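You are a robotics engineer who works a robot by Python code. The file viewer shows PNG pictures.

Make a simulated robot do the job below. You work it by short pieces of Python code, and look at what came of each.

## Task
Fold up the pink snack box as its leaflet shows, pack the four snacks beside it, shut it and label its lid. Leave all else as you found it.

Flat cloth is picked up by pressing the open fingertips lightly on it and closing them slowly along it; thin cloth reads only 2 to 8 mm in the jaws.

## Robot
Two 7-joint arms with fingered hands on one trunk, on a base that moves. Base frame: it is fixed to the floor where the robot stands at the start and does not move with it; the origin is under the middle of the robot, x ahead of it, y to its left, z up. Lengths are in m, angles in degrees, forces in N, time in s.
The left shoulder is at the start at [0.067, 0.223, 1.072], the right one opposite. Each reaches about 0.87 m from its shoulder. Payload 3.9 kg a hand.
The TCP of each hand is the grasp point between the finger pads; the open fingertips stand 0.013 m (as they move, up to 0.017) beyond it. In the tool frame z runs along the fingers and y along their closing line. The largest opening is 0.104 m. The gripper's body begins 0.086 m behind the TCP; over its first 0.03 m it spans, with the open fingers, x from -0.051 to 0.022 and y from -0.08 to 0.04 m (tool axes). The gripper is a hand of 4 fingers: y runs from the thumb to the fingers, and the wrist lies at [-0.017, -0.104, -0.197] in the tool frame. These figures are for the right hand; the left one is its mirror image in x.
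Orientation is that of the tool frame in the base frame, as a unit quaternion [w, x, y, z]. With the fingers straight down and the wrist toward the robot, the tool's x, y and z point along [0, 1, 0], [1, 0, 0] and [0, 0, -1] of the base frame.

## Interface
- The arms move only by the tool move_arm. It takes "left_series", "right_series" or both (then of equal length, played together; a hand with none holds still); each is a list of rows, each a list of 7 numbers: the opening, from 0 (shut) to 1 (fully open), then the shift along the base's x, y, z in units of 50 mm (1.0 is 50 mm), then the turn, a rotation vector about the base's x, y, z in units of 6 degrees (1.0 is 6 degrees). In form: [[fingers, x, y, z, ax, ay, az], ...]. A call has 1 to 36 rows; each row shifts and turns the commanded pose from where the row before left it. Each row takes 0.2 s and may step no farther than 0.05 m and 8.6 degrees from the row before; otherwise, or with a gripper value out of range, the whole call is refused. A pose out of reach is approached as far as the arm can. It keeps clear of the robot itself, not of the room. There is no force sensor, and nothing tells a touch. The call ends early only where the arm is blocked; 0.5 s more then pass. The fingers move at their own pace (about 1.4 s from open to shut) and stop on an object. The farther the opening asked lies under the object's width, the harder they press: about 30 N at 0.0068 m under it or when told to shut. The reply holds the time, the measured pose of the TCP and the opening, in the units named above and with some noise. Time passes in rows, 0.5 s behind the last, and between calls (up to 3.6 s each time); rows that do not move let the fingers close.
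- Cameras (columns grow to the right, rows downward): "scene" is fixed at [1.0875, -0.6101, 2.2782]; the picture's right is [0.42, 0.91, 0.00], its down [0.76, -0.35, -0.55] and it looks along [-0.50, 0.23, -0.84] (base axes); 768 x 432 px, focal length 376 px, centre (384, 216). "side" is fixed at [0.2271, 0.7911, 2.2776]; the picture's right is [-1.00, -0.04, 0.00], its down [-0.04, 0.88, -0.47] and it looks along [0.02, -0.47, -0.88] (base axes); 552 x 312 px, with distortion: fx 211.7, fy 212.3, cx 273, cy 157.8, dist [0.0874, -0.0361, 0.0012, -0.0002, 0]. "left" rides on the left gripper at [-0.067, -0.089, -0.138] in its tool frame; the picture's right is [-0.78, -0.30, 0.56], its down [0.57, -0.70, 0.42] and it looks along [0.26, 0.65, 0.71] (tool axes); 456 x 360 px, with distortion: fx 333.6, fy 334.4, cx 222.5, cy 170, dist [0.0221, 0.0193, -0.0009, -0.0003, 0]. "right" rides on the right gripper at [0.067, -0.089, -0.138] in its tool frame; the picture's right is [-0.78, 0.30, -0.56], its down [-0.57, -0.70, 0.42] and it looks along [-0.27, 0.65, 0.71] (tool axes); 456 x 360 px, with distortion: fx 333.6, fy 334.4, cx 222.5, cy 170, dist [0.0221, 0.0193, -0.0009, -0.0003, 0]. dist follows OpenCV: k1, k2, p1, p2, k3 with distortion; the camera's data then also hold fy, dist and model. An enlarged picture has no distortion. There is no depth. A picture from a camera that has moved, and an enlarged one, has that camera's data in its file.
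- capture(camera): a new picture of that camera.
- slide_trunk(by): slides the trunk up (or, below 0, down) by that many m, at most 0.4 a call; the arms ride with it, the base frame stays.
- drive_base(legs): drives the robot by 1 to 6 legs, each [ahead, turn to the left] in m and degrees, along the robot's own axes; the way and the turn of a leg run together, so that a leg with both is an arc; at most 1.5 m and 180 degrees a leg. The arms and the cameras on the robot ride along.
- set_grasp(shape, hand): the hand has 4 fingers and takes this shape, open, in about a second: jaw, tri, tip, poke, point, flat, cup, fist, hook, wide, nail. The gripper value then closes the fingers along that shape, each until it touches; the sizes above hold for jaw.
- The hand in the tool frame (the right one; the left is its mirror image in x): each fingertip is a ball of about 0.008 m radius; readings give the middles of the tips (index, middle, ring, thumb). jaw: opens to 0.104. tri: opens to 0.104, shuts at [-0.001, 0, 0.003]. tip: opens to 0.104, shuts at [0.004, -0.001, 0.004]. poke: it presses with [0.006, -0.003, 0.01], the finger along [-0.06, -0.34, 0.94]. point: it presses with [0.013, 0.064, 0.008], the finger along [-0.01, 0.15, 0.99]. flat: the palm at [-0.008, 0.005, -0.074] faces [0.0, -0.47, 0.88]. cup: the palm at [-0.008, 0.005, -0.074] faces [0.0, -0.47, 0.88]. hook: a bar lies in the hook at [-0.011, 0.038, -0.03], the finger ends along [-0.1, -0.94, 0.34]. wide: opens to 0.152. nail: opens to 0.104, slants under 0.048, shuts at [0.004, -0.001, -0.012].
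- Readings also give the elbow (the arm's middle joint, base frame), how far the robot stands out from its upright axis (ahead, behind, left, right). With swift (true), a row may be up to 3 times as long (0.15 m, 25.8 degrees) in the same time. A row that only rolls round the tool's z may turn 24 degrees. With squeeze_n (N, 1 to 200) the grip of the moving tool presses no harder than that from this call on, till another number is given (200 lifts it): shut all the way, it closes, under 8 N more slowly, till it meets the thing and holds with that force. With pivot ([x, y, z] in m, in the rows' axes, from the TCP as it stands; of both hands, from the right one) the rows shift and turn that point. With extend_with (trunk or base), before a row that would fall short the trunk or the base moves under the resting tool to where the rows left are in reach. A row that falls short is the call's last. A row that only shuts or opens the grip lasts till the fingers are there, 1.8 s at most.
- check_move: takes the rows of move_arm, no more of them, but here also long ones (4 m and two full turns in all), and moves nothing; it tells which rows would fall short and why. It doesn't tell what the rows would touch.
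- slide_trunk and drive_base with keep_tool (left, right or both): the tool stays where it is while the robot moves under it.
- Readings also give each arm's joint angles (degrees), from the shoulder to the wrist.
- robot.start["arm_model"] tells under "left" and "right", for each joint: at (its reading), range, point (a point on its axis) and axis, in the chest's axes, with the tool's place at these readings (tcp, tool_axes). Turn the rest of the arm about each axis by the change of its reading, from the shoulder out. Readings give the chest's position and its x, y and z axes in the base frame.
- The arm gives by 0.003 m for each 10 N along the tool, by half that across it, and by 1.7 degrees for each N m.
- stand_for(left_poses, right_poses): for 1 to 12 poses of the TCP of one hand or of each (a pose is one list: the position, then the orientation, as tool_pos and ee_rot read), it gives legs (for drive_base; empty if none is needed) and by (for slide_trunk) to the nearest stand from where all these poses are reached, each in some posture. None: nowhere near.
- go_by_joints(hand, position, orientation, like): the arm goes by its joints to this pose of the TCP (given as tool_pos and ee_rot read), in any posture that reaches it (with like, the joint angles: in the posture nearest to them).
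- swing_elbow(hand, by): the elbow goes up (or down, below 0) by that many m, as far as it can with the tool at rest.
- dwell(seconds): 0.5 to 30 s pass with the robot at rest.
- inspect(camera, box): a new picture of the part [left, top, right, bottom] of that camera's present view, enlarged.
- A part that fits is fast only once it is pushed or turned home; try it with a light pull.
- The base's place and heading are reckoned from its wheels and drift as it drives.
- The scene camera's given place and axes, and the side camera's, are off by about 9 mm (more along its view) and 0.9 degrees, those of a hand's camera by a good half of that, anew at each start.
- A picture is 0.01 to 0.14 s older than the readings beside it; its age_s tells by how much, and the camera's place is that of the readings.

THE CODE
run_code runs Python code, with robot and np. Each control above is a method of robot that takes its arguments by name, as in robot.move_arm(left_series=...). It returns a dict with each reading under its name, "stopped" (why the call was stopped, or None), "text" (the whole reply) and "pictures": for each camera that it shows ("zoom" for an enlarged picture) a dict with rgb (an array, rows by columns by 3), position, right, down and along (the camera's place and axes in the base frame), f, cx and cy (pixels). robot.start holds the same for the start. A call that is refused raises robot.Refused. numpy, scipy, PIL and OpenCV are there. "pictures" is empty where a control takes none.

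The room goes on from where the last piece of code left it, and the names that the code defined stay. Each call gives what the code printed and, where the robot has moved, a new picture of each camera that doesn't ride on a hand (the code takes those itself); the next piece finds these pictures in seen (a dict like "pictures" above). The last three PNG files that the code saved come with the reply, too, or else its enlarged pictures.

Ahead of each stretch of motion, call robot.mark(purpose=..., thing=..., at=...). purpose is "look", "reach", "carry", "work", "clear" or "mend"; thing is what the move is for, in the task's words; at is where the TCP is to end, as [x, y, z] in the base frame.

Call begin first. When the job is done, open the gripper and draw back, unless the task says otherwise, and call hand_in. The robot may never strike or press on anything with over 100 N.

Request:
begin()

```text
The code runs in /workdir/runs/start0.
clock: 0.0
left_tool_pos: [0.3957, 0.4594, 0.9713]
left_ee_rot: [0.001, 0.708, 0.707, 0.0]
left_width: 0.1034
left_shape: jaw
left_fingertips: [[-0.0126, 0.0593, 0.0033], [0.0104, 0.0593, 0.0038], [0.0347, 0.0598, -0.0003], [0.0006, -0.0597, 0.0004]]
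left_joint angles: [-9.1, 52.0, 44.9, 134.8, 68.3, -102.2, 13.0]
left_elbow: [0.0519, 0.4637, 0.9095]
right_tool_pos: [0.5055, 0.0045, 0.9671]
right_ee_rot: [0.0, 0.707, 0.707, 0.0]
right_width: 0.1036
right_shape: jaw
right_fingertips: [[0.0125, 0.0587, 0.0029], [-0.0113, 0.0604, 0.0045], [-0.0353, 0.0594, 0.0004], [-0.0005, -0.0599, 0.0017]]
right_joint angles: [84.4, 50.0, -57.7, 108.9, -116.7, 92.6, -107.3]
right_elbow: [0.3482, -0.3497, 1.1198]
trunk travel left (down, up): [-0.525, 0.415]
robot x, y, heading: [0.0027, -0.0002, -0.2]
stands out: [0.583, 0.235, 0.535, 0.416]
chest position: [0.0006, -0.0002, 1.0718]
chest axes: [[1.0, 0.0, -0.0001], [0.0, 1.0, -0.0001], [0.0001, 0.0001, 1.0]]
at 0 s; pictures: scene, side
```

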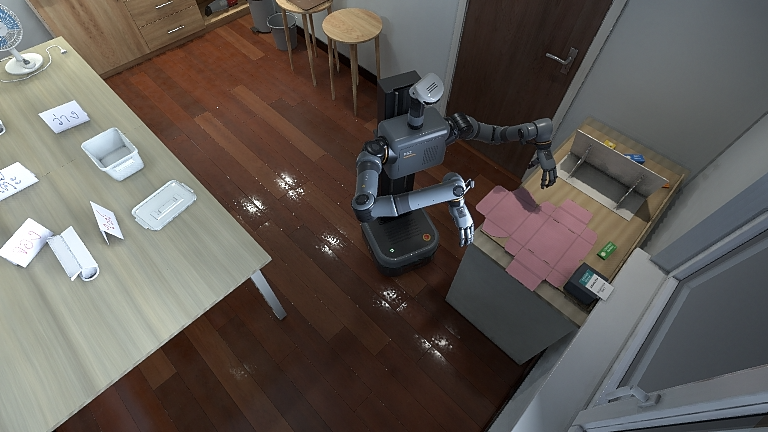

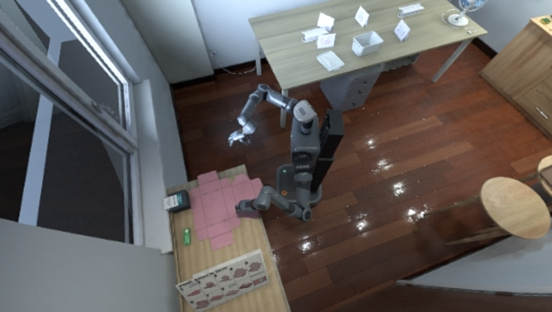

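```python
from PIL import Image
import cv2, json
def sv(p,name):
    Image.fromarray(p['rgb']).save(name)
print(robot.start.keys())
r=robot.inspect(camera='scene',box=[450,100,700,330]); print(r['text']); print(r['pictures'].keys())
sv(r['pictures']['zoom'],'a.png')
r=robot.inspect(camera='side',box=[160,150,300,312]); sv(r['pictures']['zoom'],'b.png')
r=robot.inspect(camera='side',box=[170,240,280,312]); sv(r['pictures']['zoom'],'c.png')
print({k:v for k,v in r['pictures']['zoom'].items() if k!='rgb'}, r['pictures']['zoom']['rgb'].shape)
print(robot.start['arm_model'])
```

```text
dict_keys(['stopped', 'text', 'clock', 'left_tool_pos', 'left_ee_rot', 'left_width', 'left_shape', 'left_fingertips', 'left_joint angles', 'left_elbow', 'right_tool_pos', 'right_ee_rot', 'right_width', 'right_shape', 'right_fingertips', 'right_joint angles', 'right_elbow', 'trunk travel left (down, up)', 'robot x, y, heading', 'stands out', 'chest position', 'chest axes', 'pictures', 'arm_model'])
1.88 times; it has an f, cx and cy of its own
dict_keys(['zoom'])
{'position': array([0.2271, 0.7911, 2.2776]), 'right': array([-0.999 , -0.0447,  0.    ]), 'down': array([-0.0396,  0.8837, -0.4664]), 'along': array([ 0.0209, -0.4659, -0.8846]), 'f': 970.1, 'cx': 489.5, 'cy': -365.1, 'age_s': 0.066} (315, 552, 3)
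{'left': {'at': [-9.14, 51.96, 44.91, 134.8, 68.28, -102.2, 12.97], 'range': [[-66.0, 170.0], [-23.0, 147.0], [-147.0, 147.0], [2.0, 144.0], [-164.0, 164.0], [-115.0, 115.0], [-172.0, 172.0]], 'point': [[0.0699, 0.1534, 0.0001], [0.0666, 0.2228, 0.0004], [0.0553, 0.2909, -0.0522], [0.0516, 0.4637, -0.1617], [0.134, 0.4662, -0.0843], [0.2918, 0.4753, 0.0961], [0.3249, 0.4753, 0.0521]], 'axis': [[0.0, -0.9553, -0.2956], [0.9873, 0.0469, -0.1515], [0.1303, -0.7846, 0.6062], [0.633, -0.4047, -0.66], [-0.6333, 0.2195, -0.7421], [-0.1793, -0.9745, -0.1352], [-0.6019, -0.0001, 0.7986]], 'slides': [False, False, False, False, False, False, False], 'tcp': [0.3963, 0.4585, -0.1005], 'tool_axes': [[0.0, 1.0, 0.0001], [1.0, 0.0, 0.0001], [0.0001, 0.0001, -1.0]]}, 'right': {'at': [84.35, 49.96, -57.73, 108.87, -116.68, 92.58, -107.3], 'range': [[-66.0, 170.0], [-23.0, 147.0], [-147.0, 147.0], [2.0, 144.0], [-164.0, 164.0], [-115.0, 115.0], [-172.0, 172.0]], 'point': [[0.0699, -0.1537, 0.0001], [0.0903, -0.2177, 0.0177], [0.1629, -0.2647, 0.0248], [0.3474, -0.3498, 0.0487], [0.3988, -0.2531, 0.0769], [0.4005, -0.0137, 0.0913], [0.4336, -0.0137, 0.0474]], 'axis': [[0.0, -0.9554, 0.2954], [-0.0983, -0.294, -0.9508], [0.8368, -0.5415, 0.081], [-0.2045, -0.172, 0.9636], [0.2101, 0.9538, 0.2148], [-0.7624, 0.2973, -0.5748], [0.602, 0.0, -0.7985]], 'slides': [False, False, False, False, False, False, False], 'tcp': [0.505, 0.0031, -0.1052], 'tool_axes': [[-0.0001, 1.0, 0.0], [1.0, 0.0001, 0.0002], [0.0002, 0.0, -1.0]]}}
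at 0 s; pictures: a.png, b.png, c.png
```

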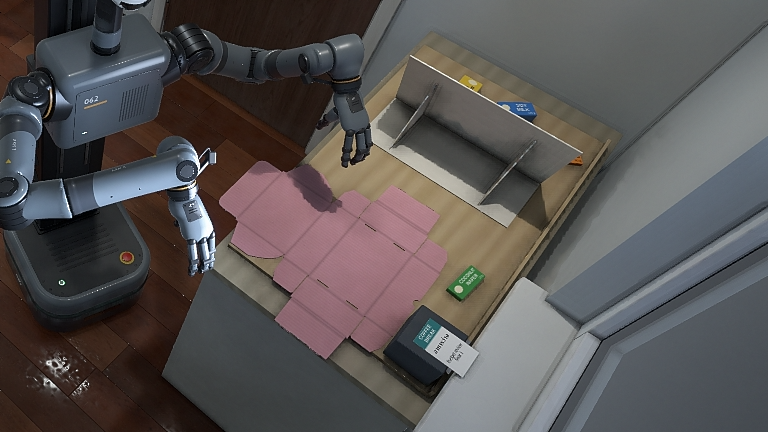

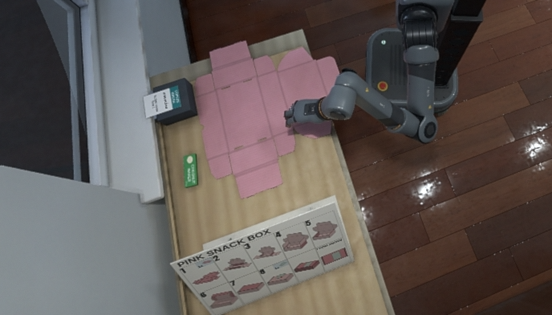

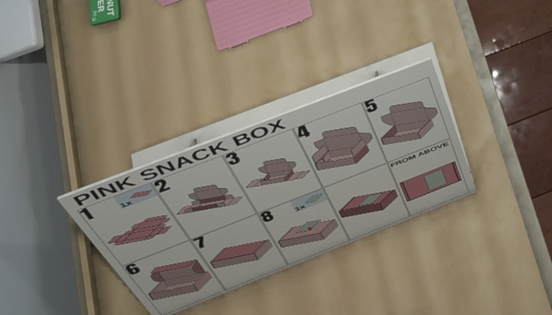

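```python
def zoom(cam,box,name=None,up=1):
    r=robot.inspect(camera=cam,box=box); p=r['pictures']['zoom']
    if name:
        im=Image.fromarray(p['rgb'])
        if up!=1: im=im.resize((int(im.width*up),int(im.height*up)),Image.LANCZOS)
        im.save(name)
    return p
p=zoom('side',[178,250,270,302],'a.png',2.5);print(p['f'],p['rgb'].shape)
p=zoom('side',[180,270,230,312],'b.png',2.5);print(p['f'],p['rgb'].shape)
p=zoom('side',[220,250,270,295],'c.png',2.5);print(p['f'],p['rgb'].shape)
```

```text
1306.4 (315, 552, 3)
1670.3 (315, 552, 3)
1563.2 (315, 552, 3)
at 0 s; pictures: a.png, b.png, c.png
```

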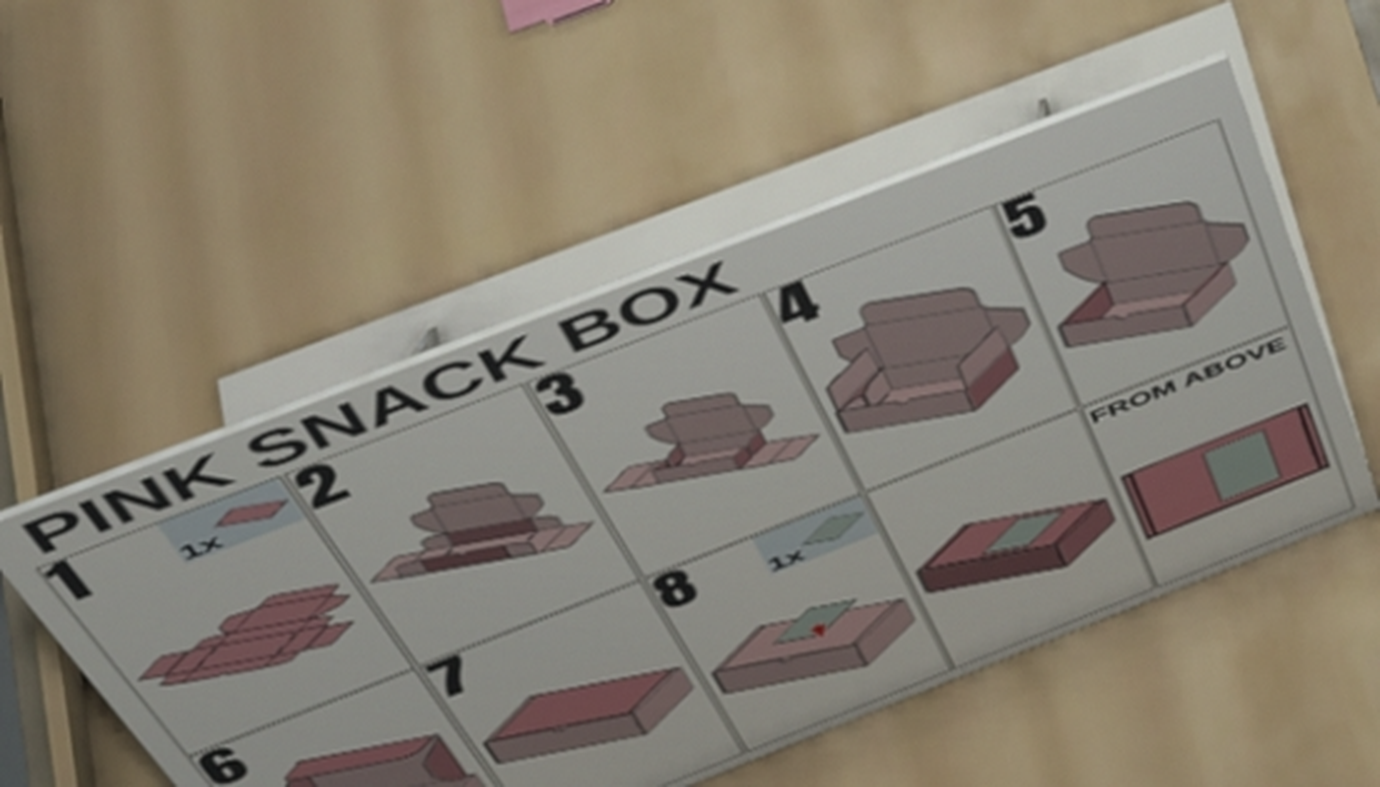

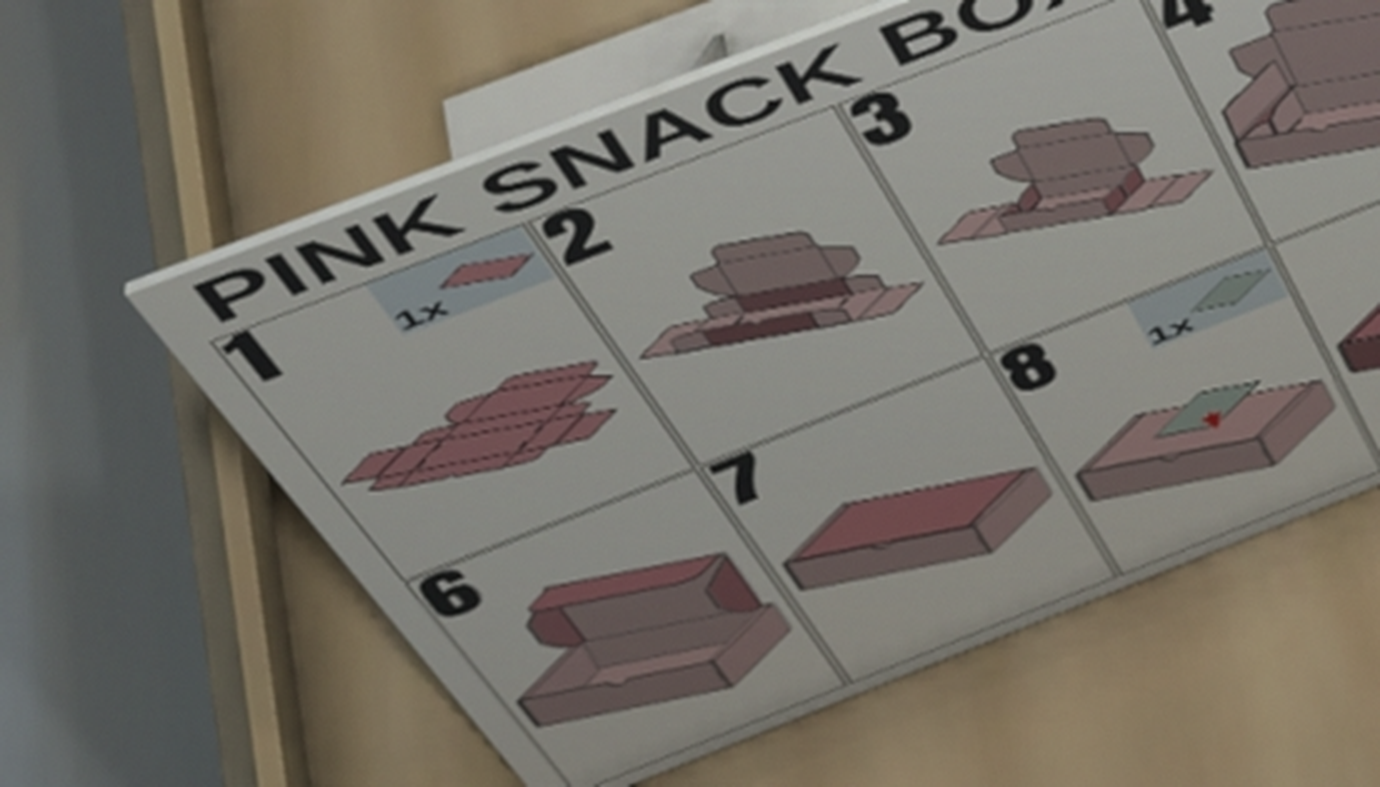

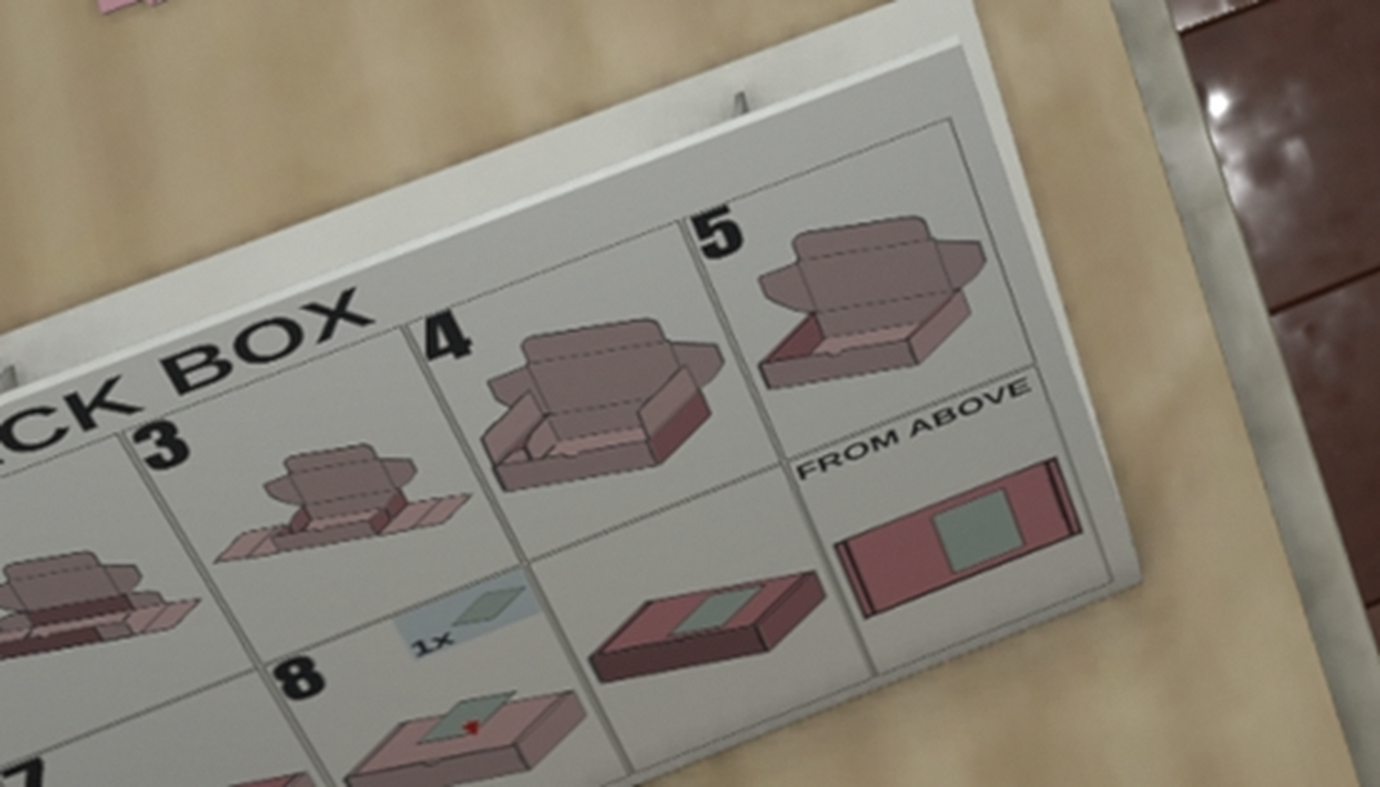

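```python
p=zoom('scene',[465,175,610,300],'a.png',1.8);print(p['f'],p['rgb'].shape)
p=zoom('side',[160,162,270,255],'b.png',2.5);print(p['f'],p['rgb'].shape)
p=zoom('scene',[560,110,700,200],'c.png',1.8);print(p['f'],p['rgb'].shape)
```

```text
1300.8 (432, 768, 3)
730.0 (315, 552, 3)
1806.6 (432, 768, 3)
at 0 s; pictures: a.png, b.png, c.png
```

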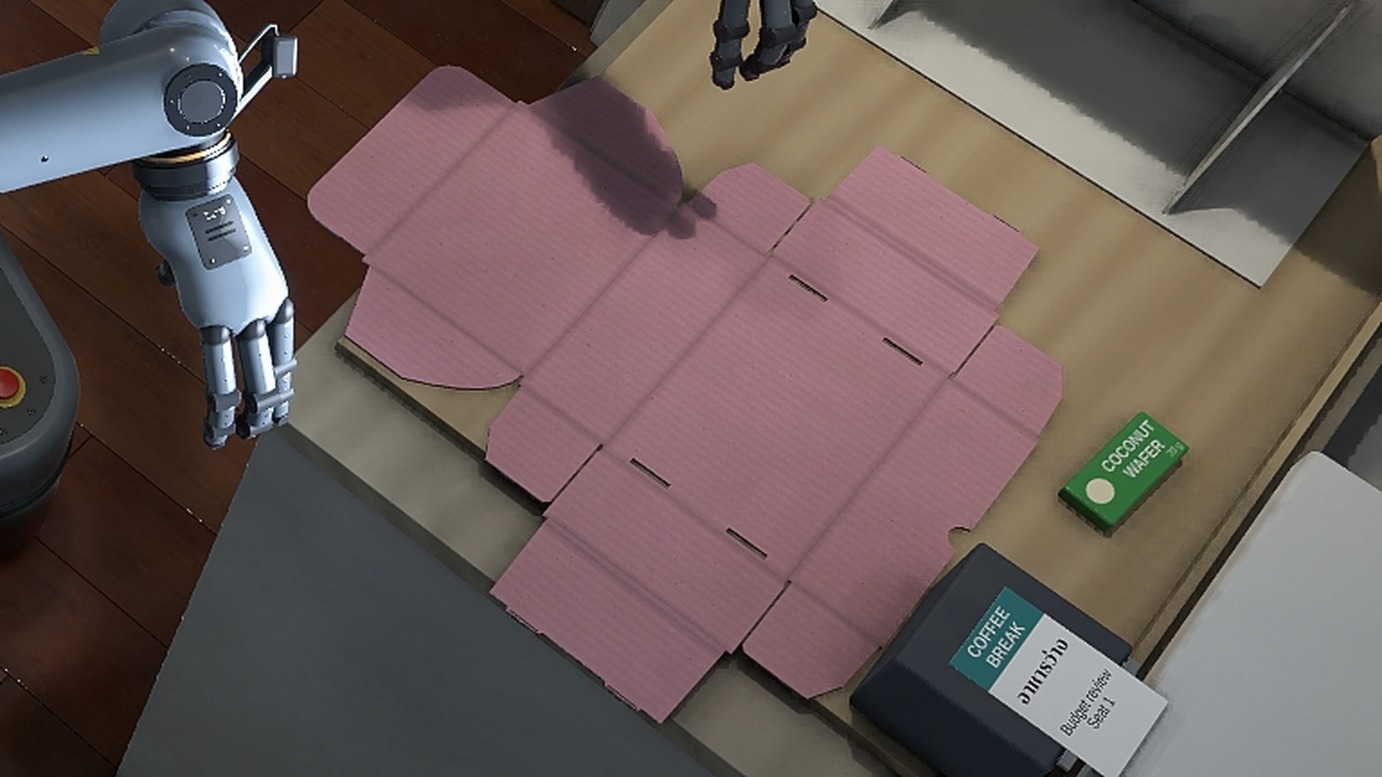

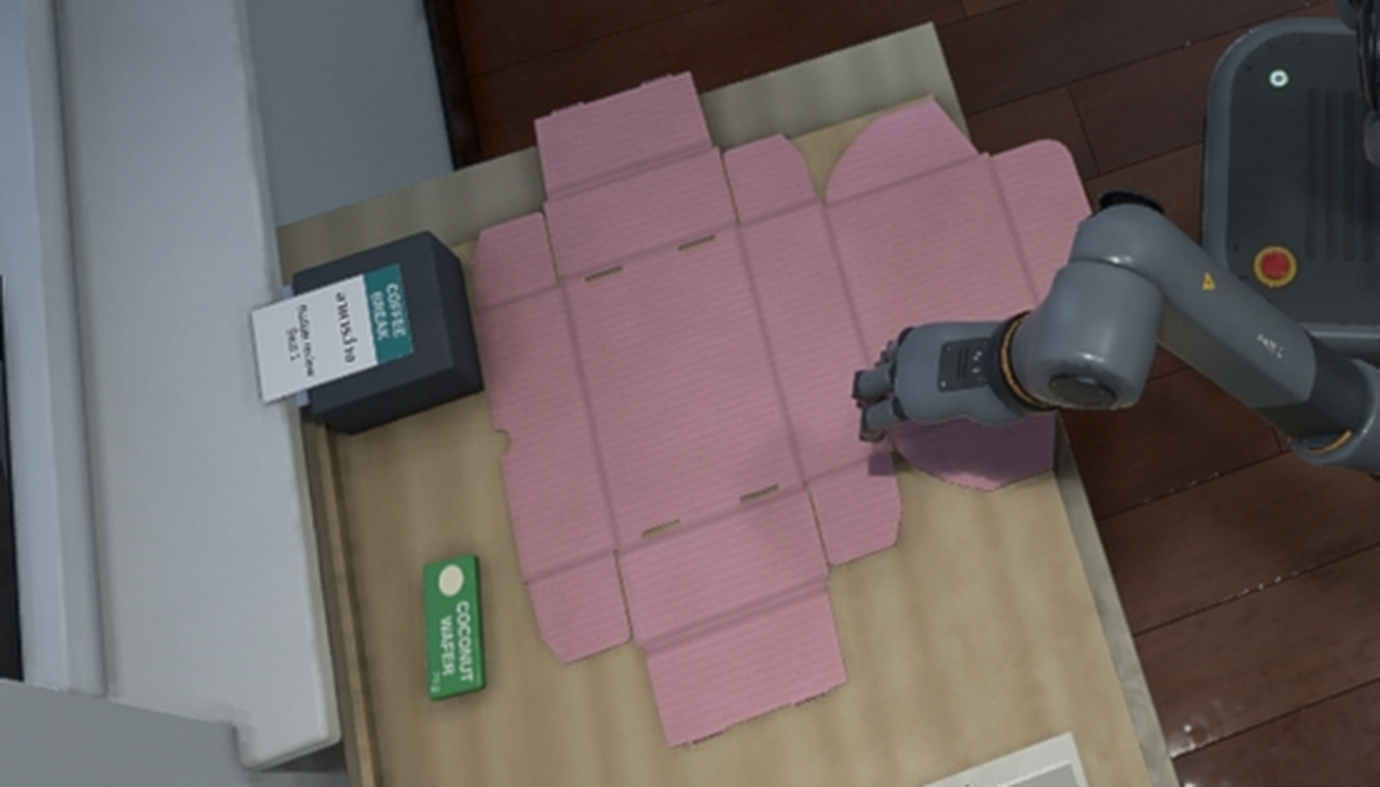

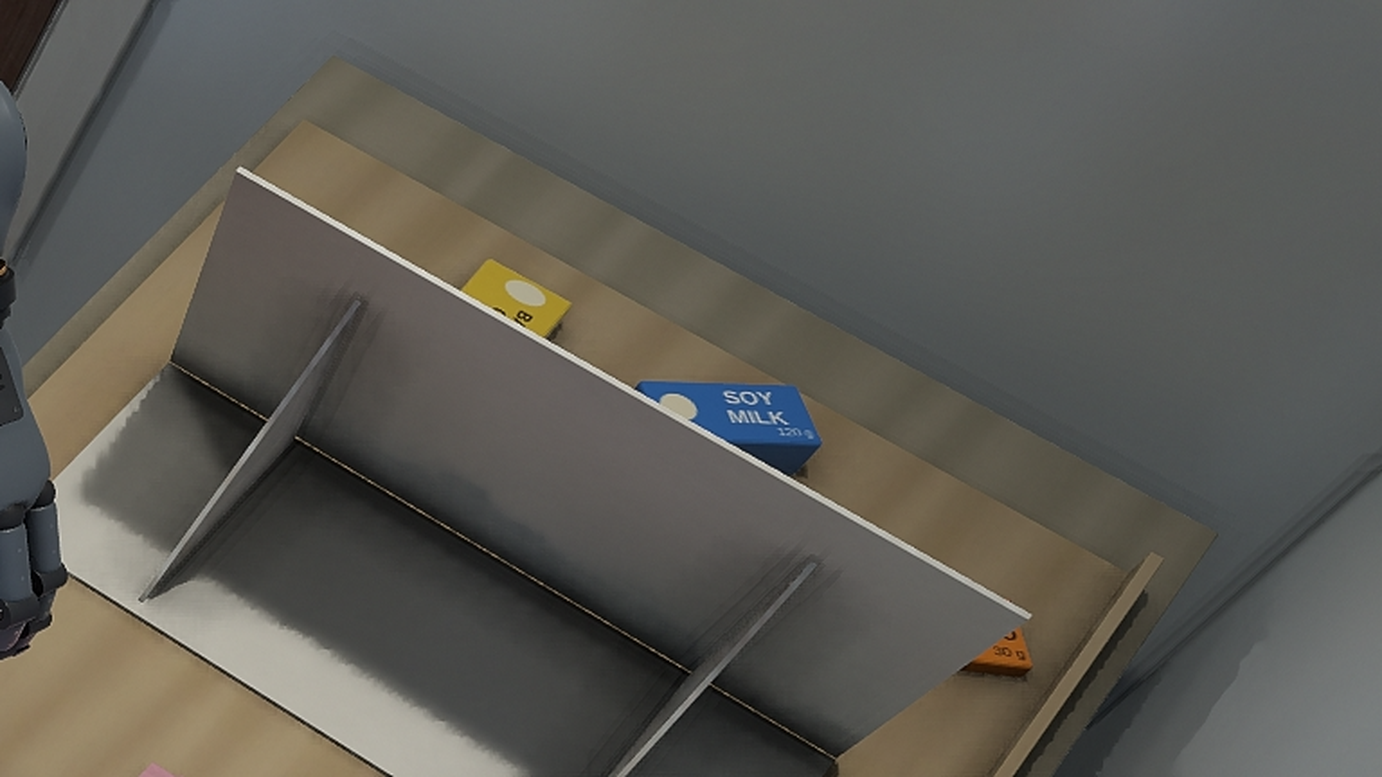

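```python
def cap(cam,name=None,up=1):
    r=robot.capture(camera=cam); p=r['pictures'][cam]
    if name:
        im=Image.fromarray(p['rgb'])
        if up!=1: im=im.resize((int(im.width*up),int(im.height*up)),Image.LANCZOS)
        im.save(name)
    return p
pl=cap('left','a.png',2); pr=cap('right','b.png',2)
print({k:v for k,v in pl.items() if k!='rgb'})
print({k:v for k,v in robot.start['pictures']['scene'].items() if k!='rgb'})
print({k:v for k,v in robot.start['pictures']['side'].items() if k!='rgb'})
p=zoom('scene',[420,60,768,380],'c.png',1.8)
```

```text
{'position': array([0.3086, 0.3922, 1.1097]), 'right': array([-0.2978, -0.7753, -0.5569]), 'down': array([-0.7014,  0.5735, -0.4233]), 'along': array([ 0.6476,  0.2646, -0.7145]), 'f': 333.6, 'cx': 222.5, 'cy': 170.0, 'fy': 334.4, 'dist': array([ 0.0221,  0.0193, -0.0009, -0.0003,  0.    ]), 'model': 'radial', 'age_s': 0.042}
{'position': array([ 1.0875, -0.6101,  2.2782]), 'right': array([0.4163, 0.9092, 0.    ]), 'down': array([ 0.7598, -0.3479, -0.5492]), 'along': array([-0.4994,  0.2287, -0.8357]), 'f': 376.4, 'cx': 384.0, 'cy': 216.0, 'age_s': 0.067}
{'position': array([0.2271, 0.7911, 2.2776]), 'right': array([-0.999 , -0.0447,  0.    ]), 'down': array([-0.0396,  0.8837, -0.4664]), 'along': array([ 0.0209, -0.4659, -0.8846]), 'f': 211.7, 'cx': 273.0, 'cy': 157.8, 'fy': 212.3, 'dist': array([ 0.0874, -0.0361,  0.0012, -0.0002,  0.    ]), 'model': 'radial', 'age_s': 0.066}
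at 0 s; pictures: a.png, b.png, c.png
```

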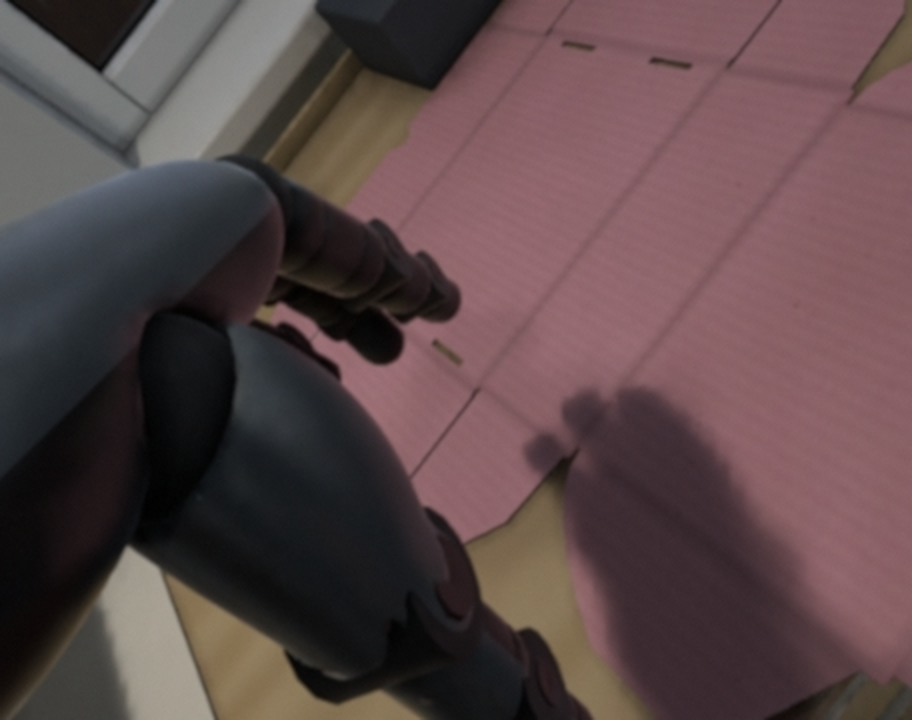

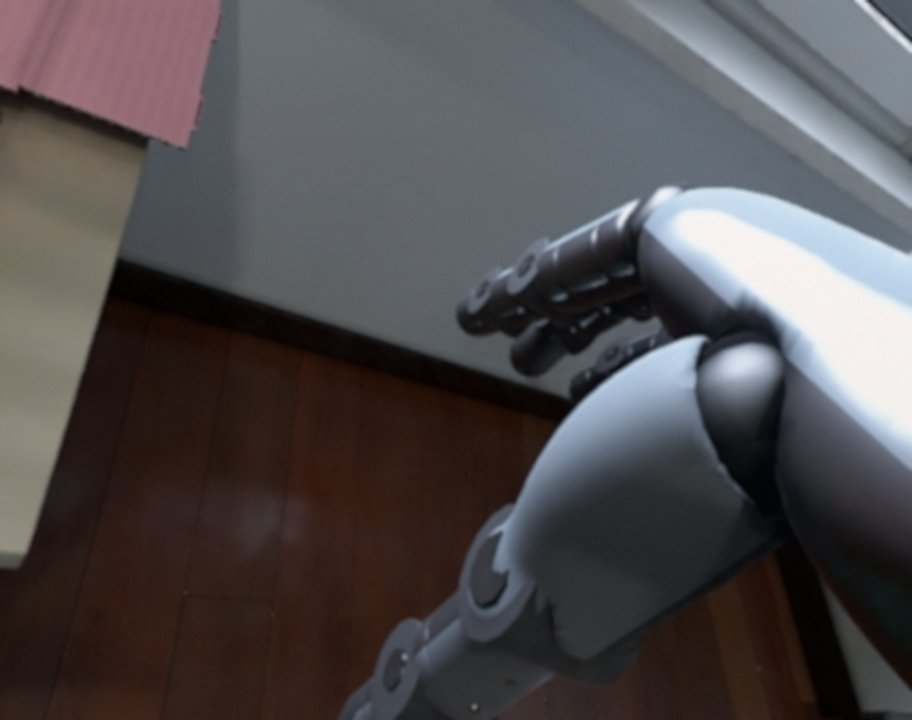

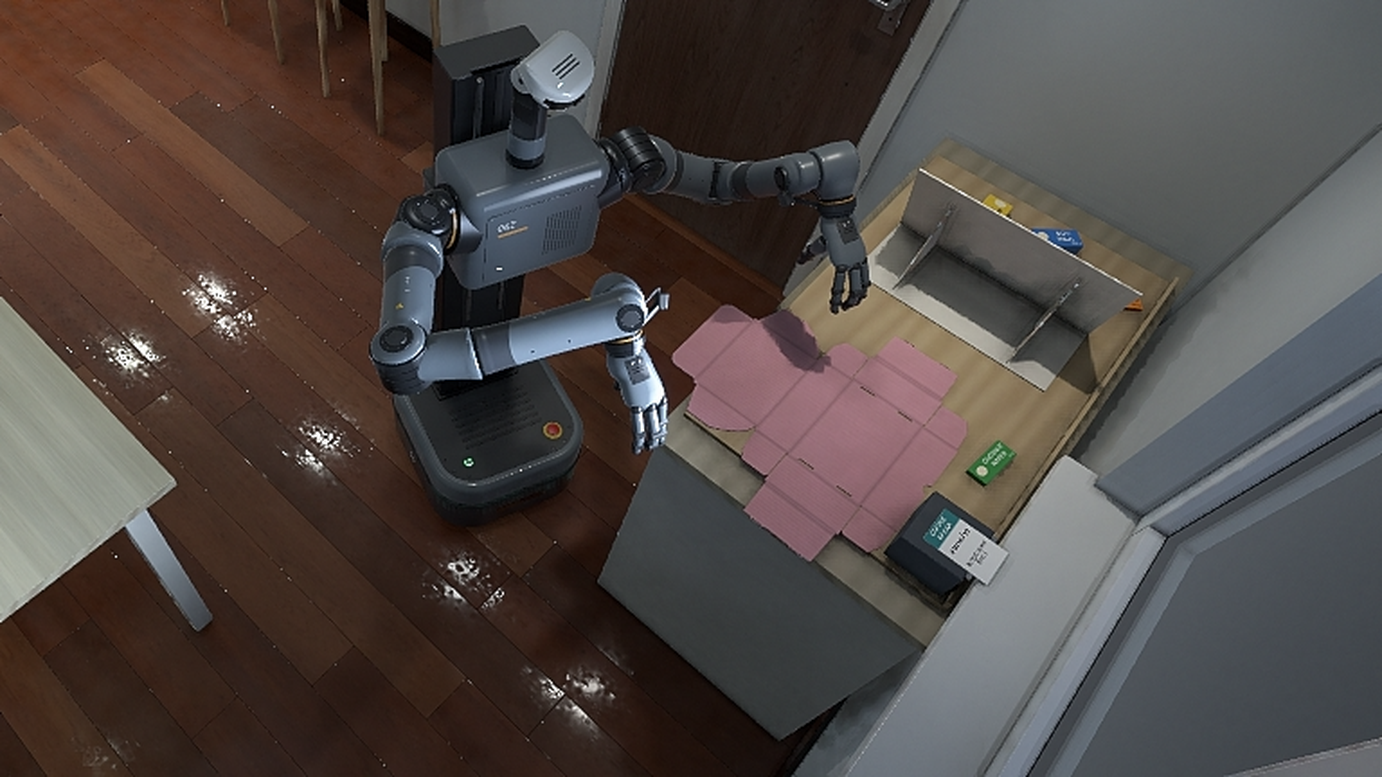

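```python
def camR(p):
    R=np.array([p['right'],p['down'],p['along']],float)
    u,s,vt=np.linalg.svd(R); return u@vt
def ray(p,uv):
    uv=np.asarray(uv,float).reshape(-1,2)
    K=np.array([[p['f'],0,p['cx']],[0,p.get('fy',p['f']),p['cy']],[0,0,1]])
    d=p.get('dist',np.zeros(5))
    n=cv2.undistortPoints(uv.reshape(-1,1,2),K,np.array(d,float)).reshape(-1,2)
    v=np.c_[n,np.ones(len(n))]@camR(p)
    return v/np.linalg.norm(v,axis=1)[:,None]
def proj(p,X):
    X=np.asarray(X,float).reshape(-1,3)
    c=(X-p['position'])@camR(p).T
    x=c[:,0]/c[:,2];y=c[:,1]/c[:,2]
    if 'dist' in p:
        k1,k2,p1,p2,k3=p['dist'];r2=x*x+y*y;g=1+k1*r2+k2*r2**2+k3*r2**3
        x,y=x*g+2*p1*x*y+p2*(r2+2*x*x), y*g+p1*(r2+2*y*y)+2*p2*x*y
    return np.c_[p['f']*x+p['cx'],p.get('fy',p['f'])*y+p['cy']]
def onz(p,uv,z):
    v=ray(p,uv);t=(z-p['position'][2])/v[:,2];return p['position']+v*t[:,None]
def tri(obs):
    A=np.zeros((3,3));b=np.zeros(3);L=[]
    for p,uv in obs:
        v=ray(p,uv)[0];M=np.eye(3)-np.outer(v,v);A+=M;b+=M@p['position'];L.append((M,p['position']))
    X=np.linalg.solve(A,b);return X,[round(float(np.linalg.norm(M@(X-o))),4) for M,o in L]
np.set_printoptions(precision=4,suppress=True,linewidth=160)
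A=zoom('scene',[465,175,610,300]);B=zoom('side',[160,162,270,255])
pts={'slotR_far':((747,543),(604,274),(578,45)),'slotR_near':((650,473),(697,243),(670,63)),'slotL_far':((902,351),(661,528),None),'slotL_near':((808,288),(759,493),(447,352)),
'Rflap_far':((661,722),(535,121),None),'Rflap_near':((491,594),(690,72),None),'Lflap_far':((1039,247),(671,747),None),'Lflap_near':((881,146),(846,680),None)}
for k,(a,b,c) in pts.items():
    o=[(A,np.array(a)/1.8),(B,np.array(b)/2.5)]
    print(k,tri(o),end=' ')
    if c: print(tri(o+[(pl,np.array(c)/2)]),end='')
    print()
```

```text
slotR_far (array([0.7237, 0.3301, 0.8135]), [0.0038, 0.0038]) (array([0.7237, 0.329 , 0.8137]), [0.0033, 0.0045, 0.0017])
slotR_near (array([0.651 , 0.3007, 0.8154]), [0.0031, 0.0031]) (array([0.6505, 0.2999, 0.8141]), [0.0025, 0.0041, 0.0021])
slotL_far (array([0.6426, 0.5324, 0.81  ]), [0.002, 0.002]) 
slotL_near (array([0.5703, 0.5031, 0.8121]), [0.0012, 0.0012]) (array([0.57  , 0.5036, 0.8117]), [0.0013, 0.0014, 0.0009])
Rflap_far (array([0.808 , 0.1957, 0.8147]), [0.0055, 0.0055]) 
Rflap_near (array([0.6829, 0.1449, 0.8162]), [0.0036, 0.0036]) 
Lflap_far (array([0.61  , 0.6895, 0.8055]), [0.0001, 0.0001]) 
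Lflap_near (array([0.4863, 0.6384, 0.8103]), [0.0012, 0.0012])
at 0 s; pictures: 014_zoom.png, 015_zoom.png
```

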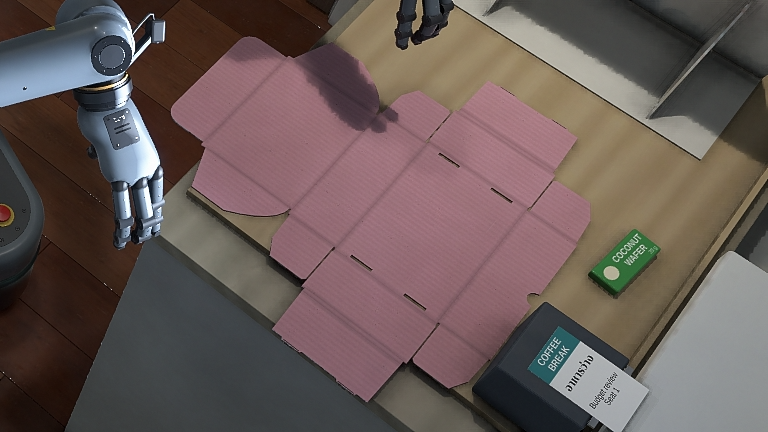

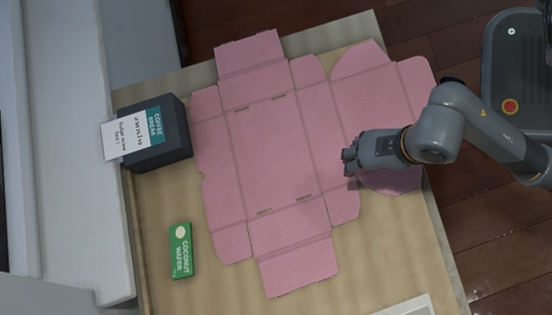

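```python
TH=np.radians(22.0); O=np.array([0.647,0.416,0.0])
def mkframe(o,th):
    c,s=np.cos(th),np.sin(th); return np.array(o,float),np.array([[c,-s,0],[s,c,0],[0,0,1]])
FO,FR=mkframe(O,TH)
def W(p): return FO+np.asarray(p,float)@FR.T
def T(p): return (np.asarray(p,float)-FO)@FR
def zbox(cam,Xs,margin=3):
    p0=BASEP[cam]; uv=proj(p0,Xs); H,Wd=p0['rgb'].shape[:2]
    return [max(0,int(uv[:,0].min()-margin)),max(0,int(uv[:,1].min()-margin)),min(Wd,int(uv[:,0].max()+margin+1)),min(H,int(uv[:,1].max()+margin+1))]
BASEP={'scene':robot.start['pictures']['scene'],'side':robot.start['pictures']['side']}
def ortho(ps,z,ur,vr,res=0.0005,grid=0.05,name=None):
    # picture: up = +u, left = +v
    us=np.arange(ur[1],ur[0],-res);vs=np.arange(vr[1],vr[0],-res)
    U,V=np.meshgrid(us,vs,indexing='ij');X=W(np.c_[U.ravel(),V.ravel(),np.full(U.size,z)])
    acc=np.zeros(U.shape+(3,));wt=np.zeros(U.shape)
    for p in ps:
        uv=proj(p,X).reshape(U.shape+(2,)).astype(np.float32)
        front=((X-p['position'])@np.array(p['along'])>0.02).reshape(U.shape)
        H,Wd=p['rgb'].shape[:2]
        m=(uv[...,0]>=0)&(uv[...,0]<Wd-1)&(uv[...,1]>=0)&(uv[...,1]<H-1)&front
        im=cv2.remap(p['rgb'],uv[...,0],uv[...,1],cv2.INTER_CUBIC)
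        acc+=im*m[...,None];wt+=m
    im=(acc/np.maximum(wt,1)[...,None]).astype(np.uint8).copy()
    if grid:
        ov=im.copy()
        for u in np.arange(np.ceil(ur[0]/grid)*grid,ur[1],grid):
            y=int(round((ur[1]-u)/res));cv2.line(ov,(0,y),(im.shape[1],y),(0,255,255),1);cv2.putText(im,'%d'%round(u*1000),(2,y-2),0,0.45,(255,255,0),1);cv2.putText(ov,'%d'%round(u*1000),(2,y-2),0,0.45,(255,255,0),1)
        for v in np.arange(np.ceil(vr[0]/grid)*grid,vr[1],grid):
            x=int(round((vr[1]-v)/res));cv2.line(ov,(x,0),(x,im.shape[0]),(0,255,255),1);cv2.putText(im,'%d'%round(v*1000),(x+2,12),0,0.45,(255,255,0),1);cv2.putText(ov,'%d'%round(v*1000),(x+2,12),0,0.45,(255,255,0),1)
        im=cv2.addWeighted(im,0.75,ov,0.25,0)
    if name: Image.fromarray(im).save(name)
    return im
S=[zoom('scene',[x,y,x+128,y+72]) for x in (460,560) for y in (110,165,220,275)]
D=[zoom('side',[x,y,x+92,y+52]) for x in (150,210) for y in (155,195,235,260)]
ortho(S,0.813,(-0.42,0.36),(-0.34,0.42),0.0006,name='a.png');ortho(D,0.813,(-0.42,0.36),(-0.34,0.42),0.0006,name='b.png');ortho([pl,pr],0.813,(-0.42,0.36),(-0.34,0.42),0.0006,name='c.png');
```

```text
at 0 s; pictures: a.png, b.png, c.png
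```

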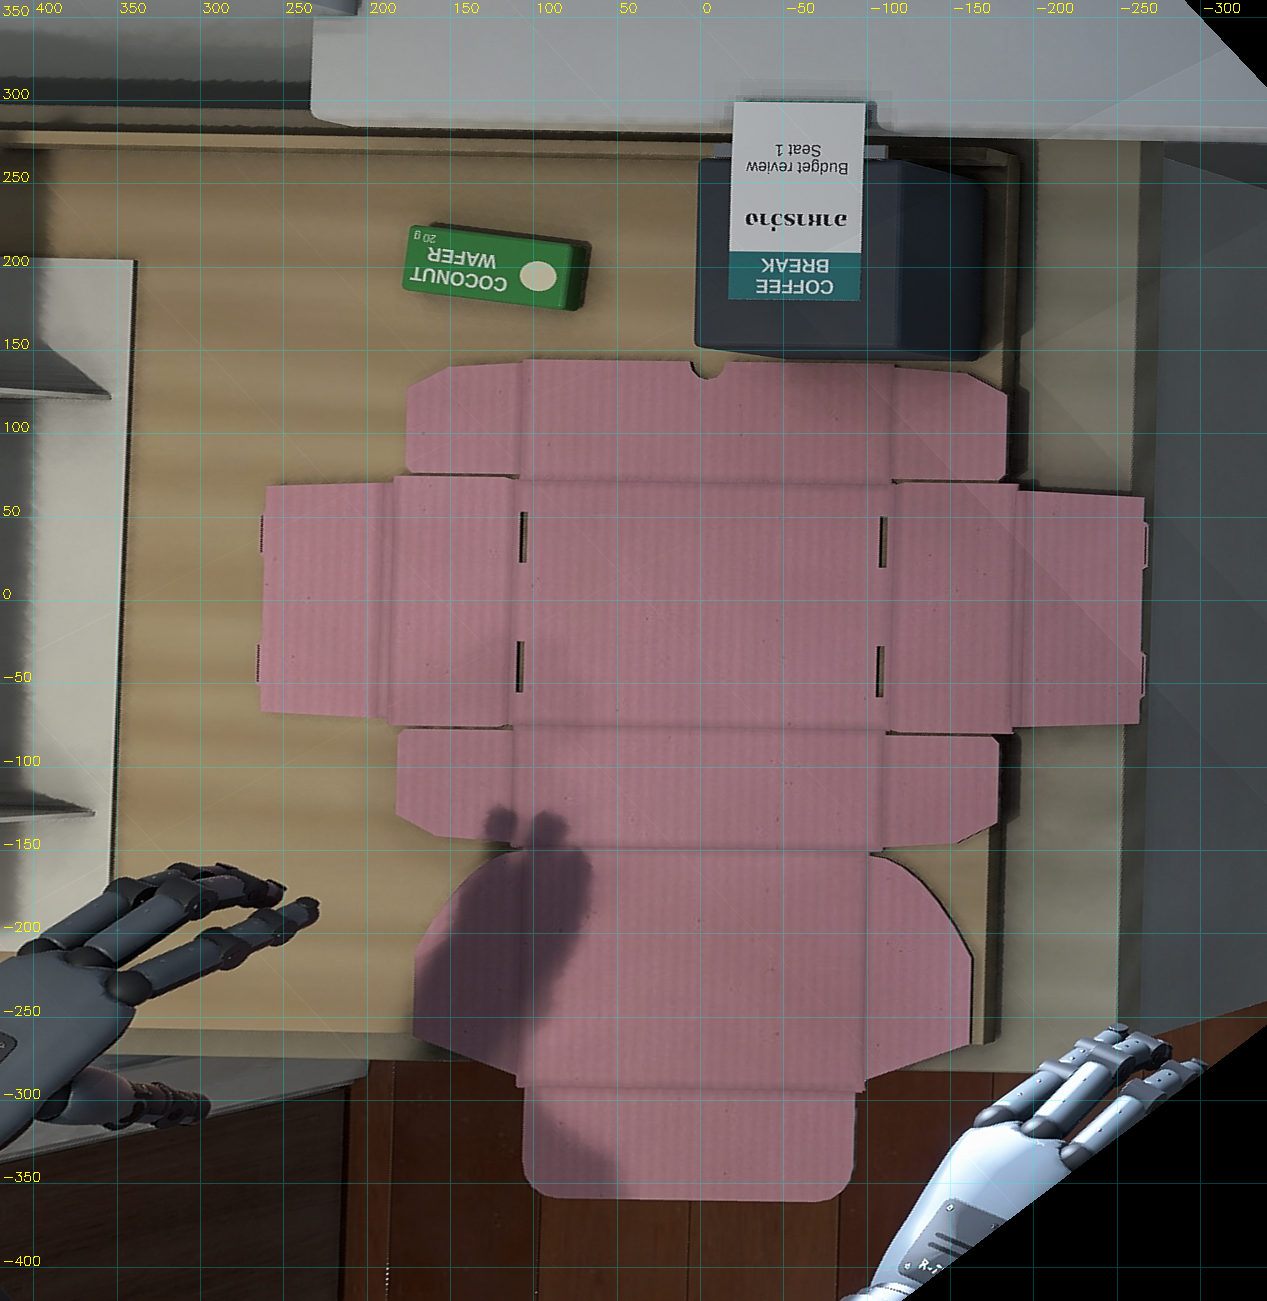

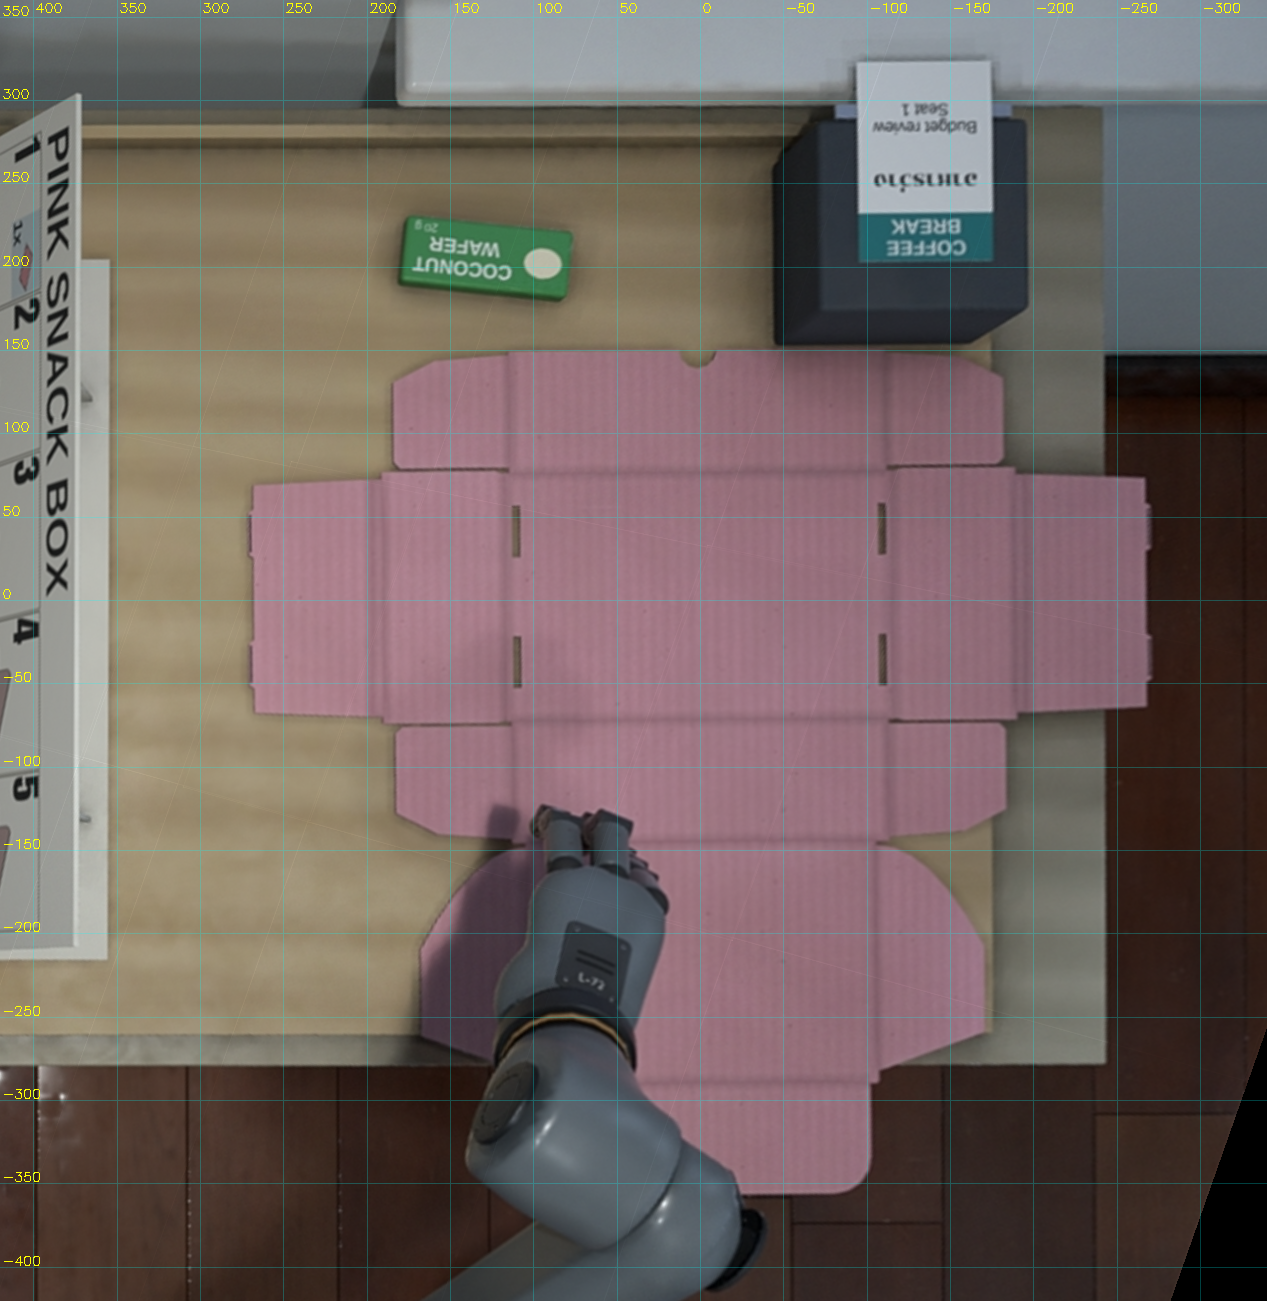

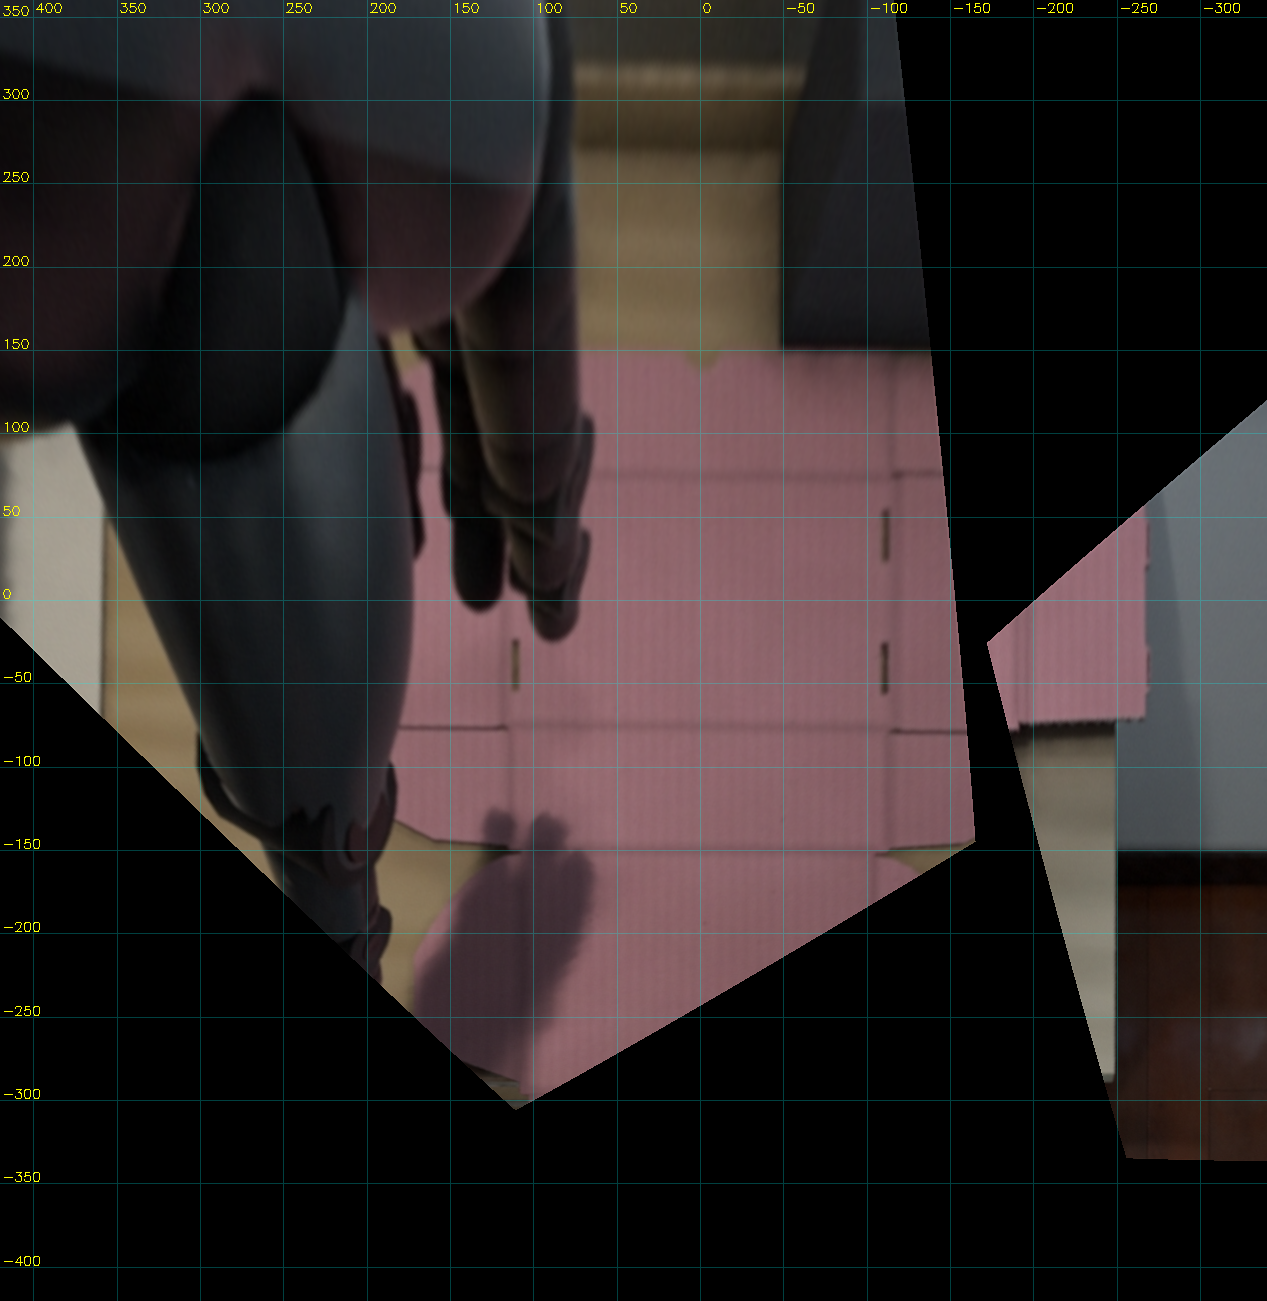

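```python
P1=zoom('scene',[540,250,668,322],'a.png',1.8);P2=zoom('side',[140,175,232,227],'b.png',2.5);P3=zoom('scene',[450,205,578,300],'c.png',1.8)
```

```text
at 0 s; pictures: a.png, b.png, c.png
```

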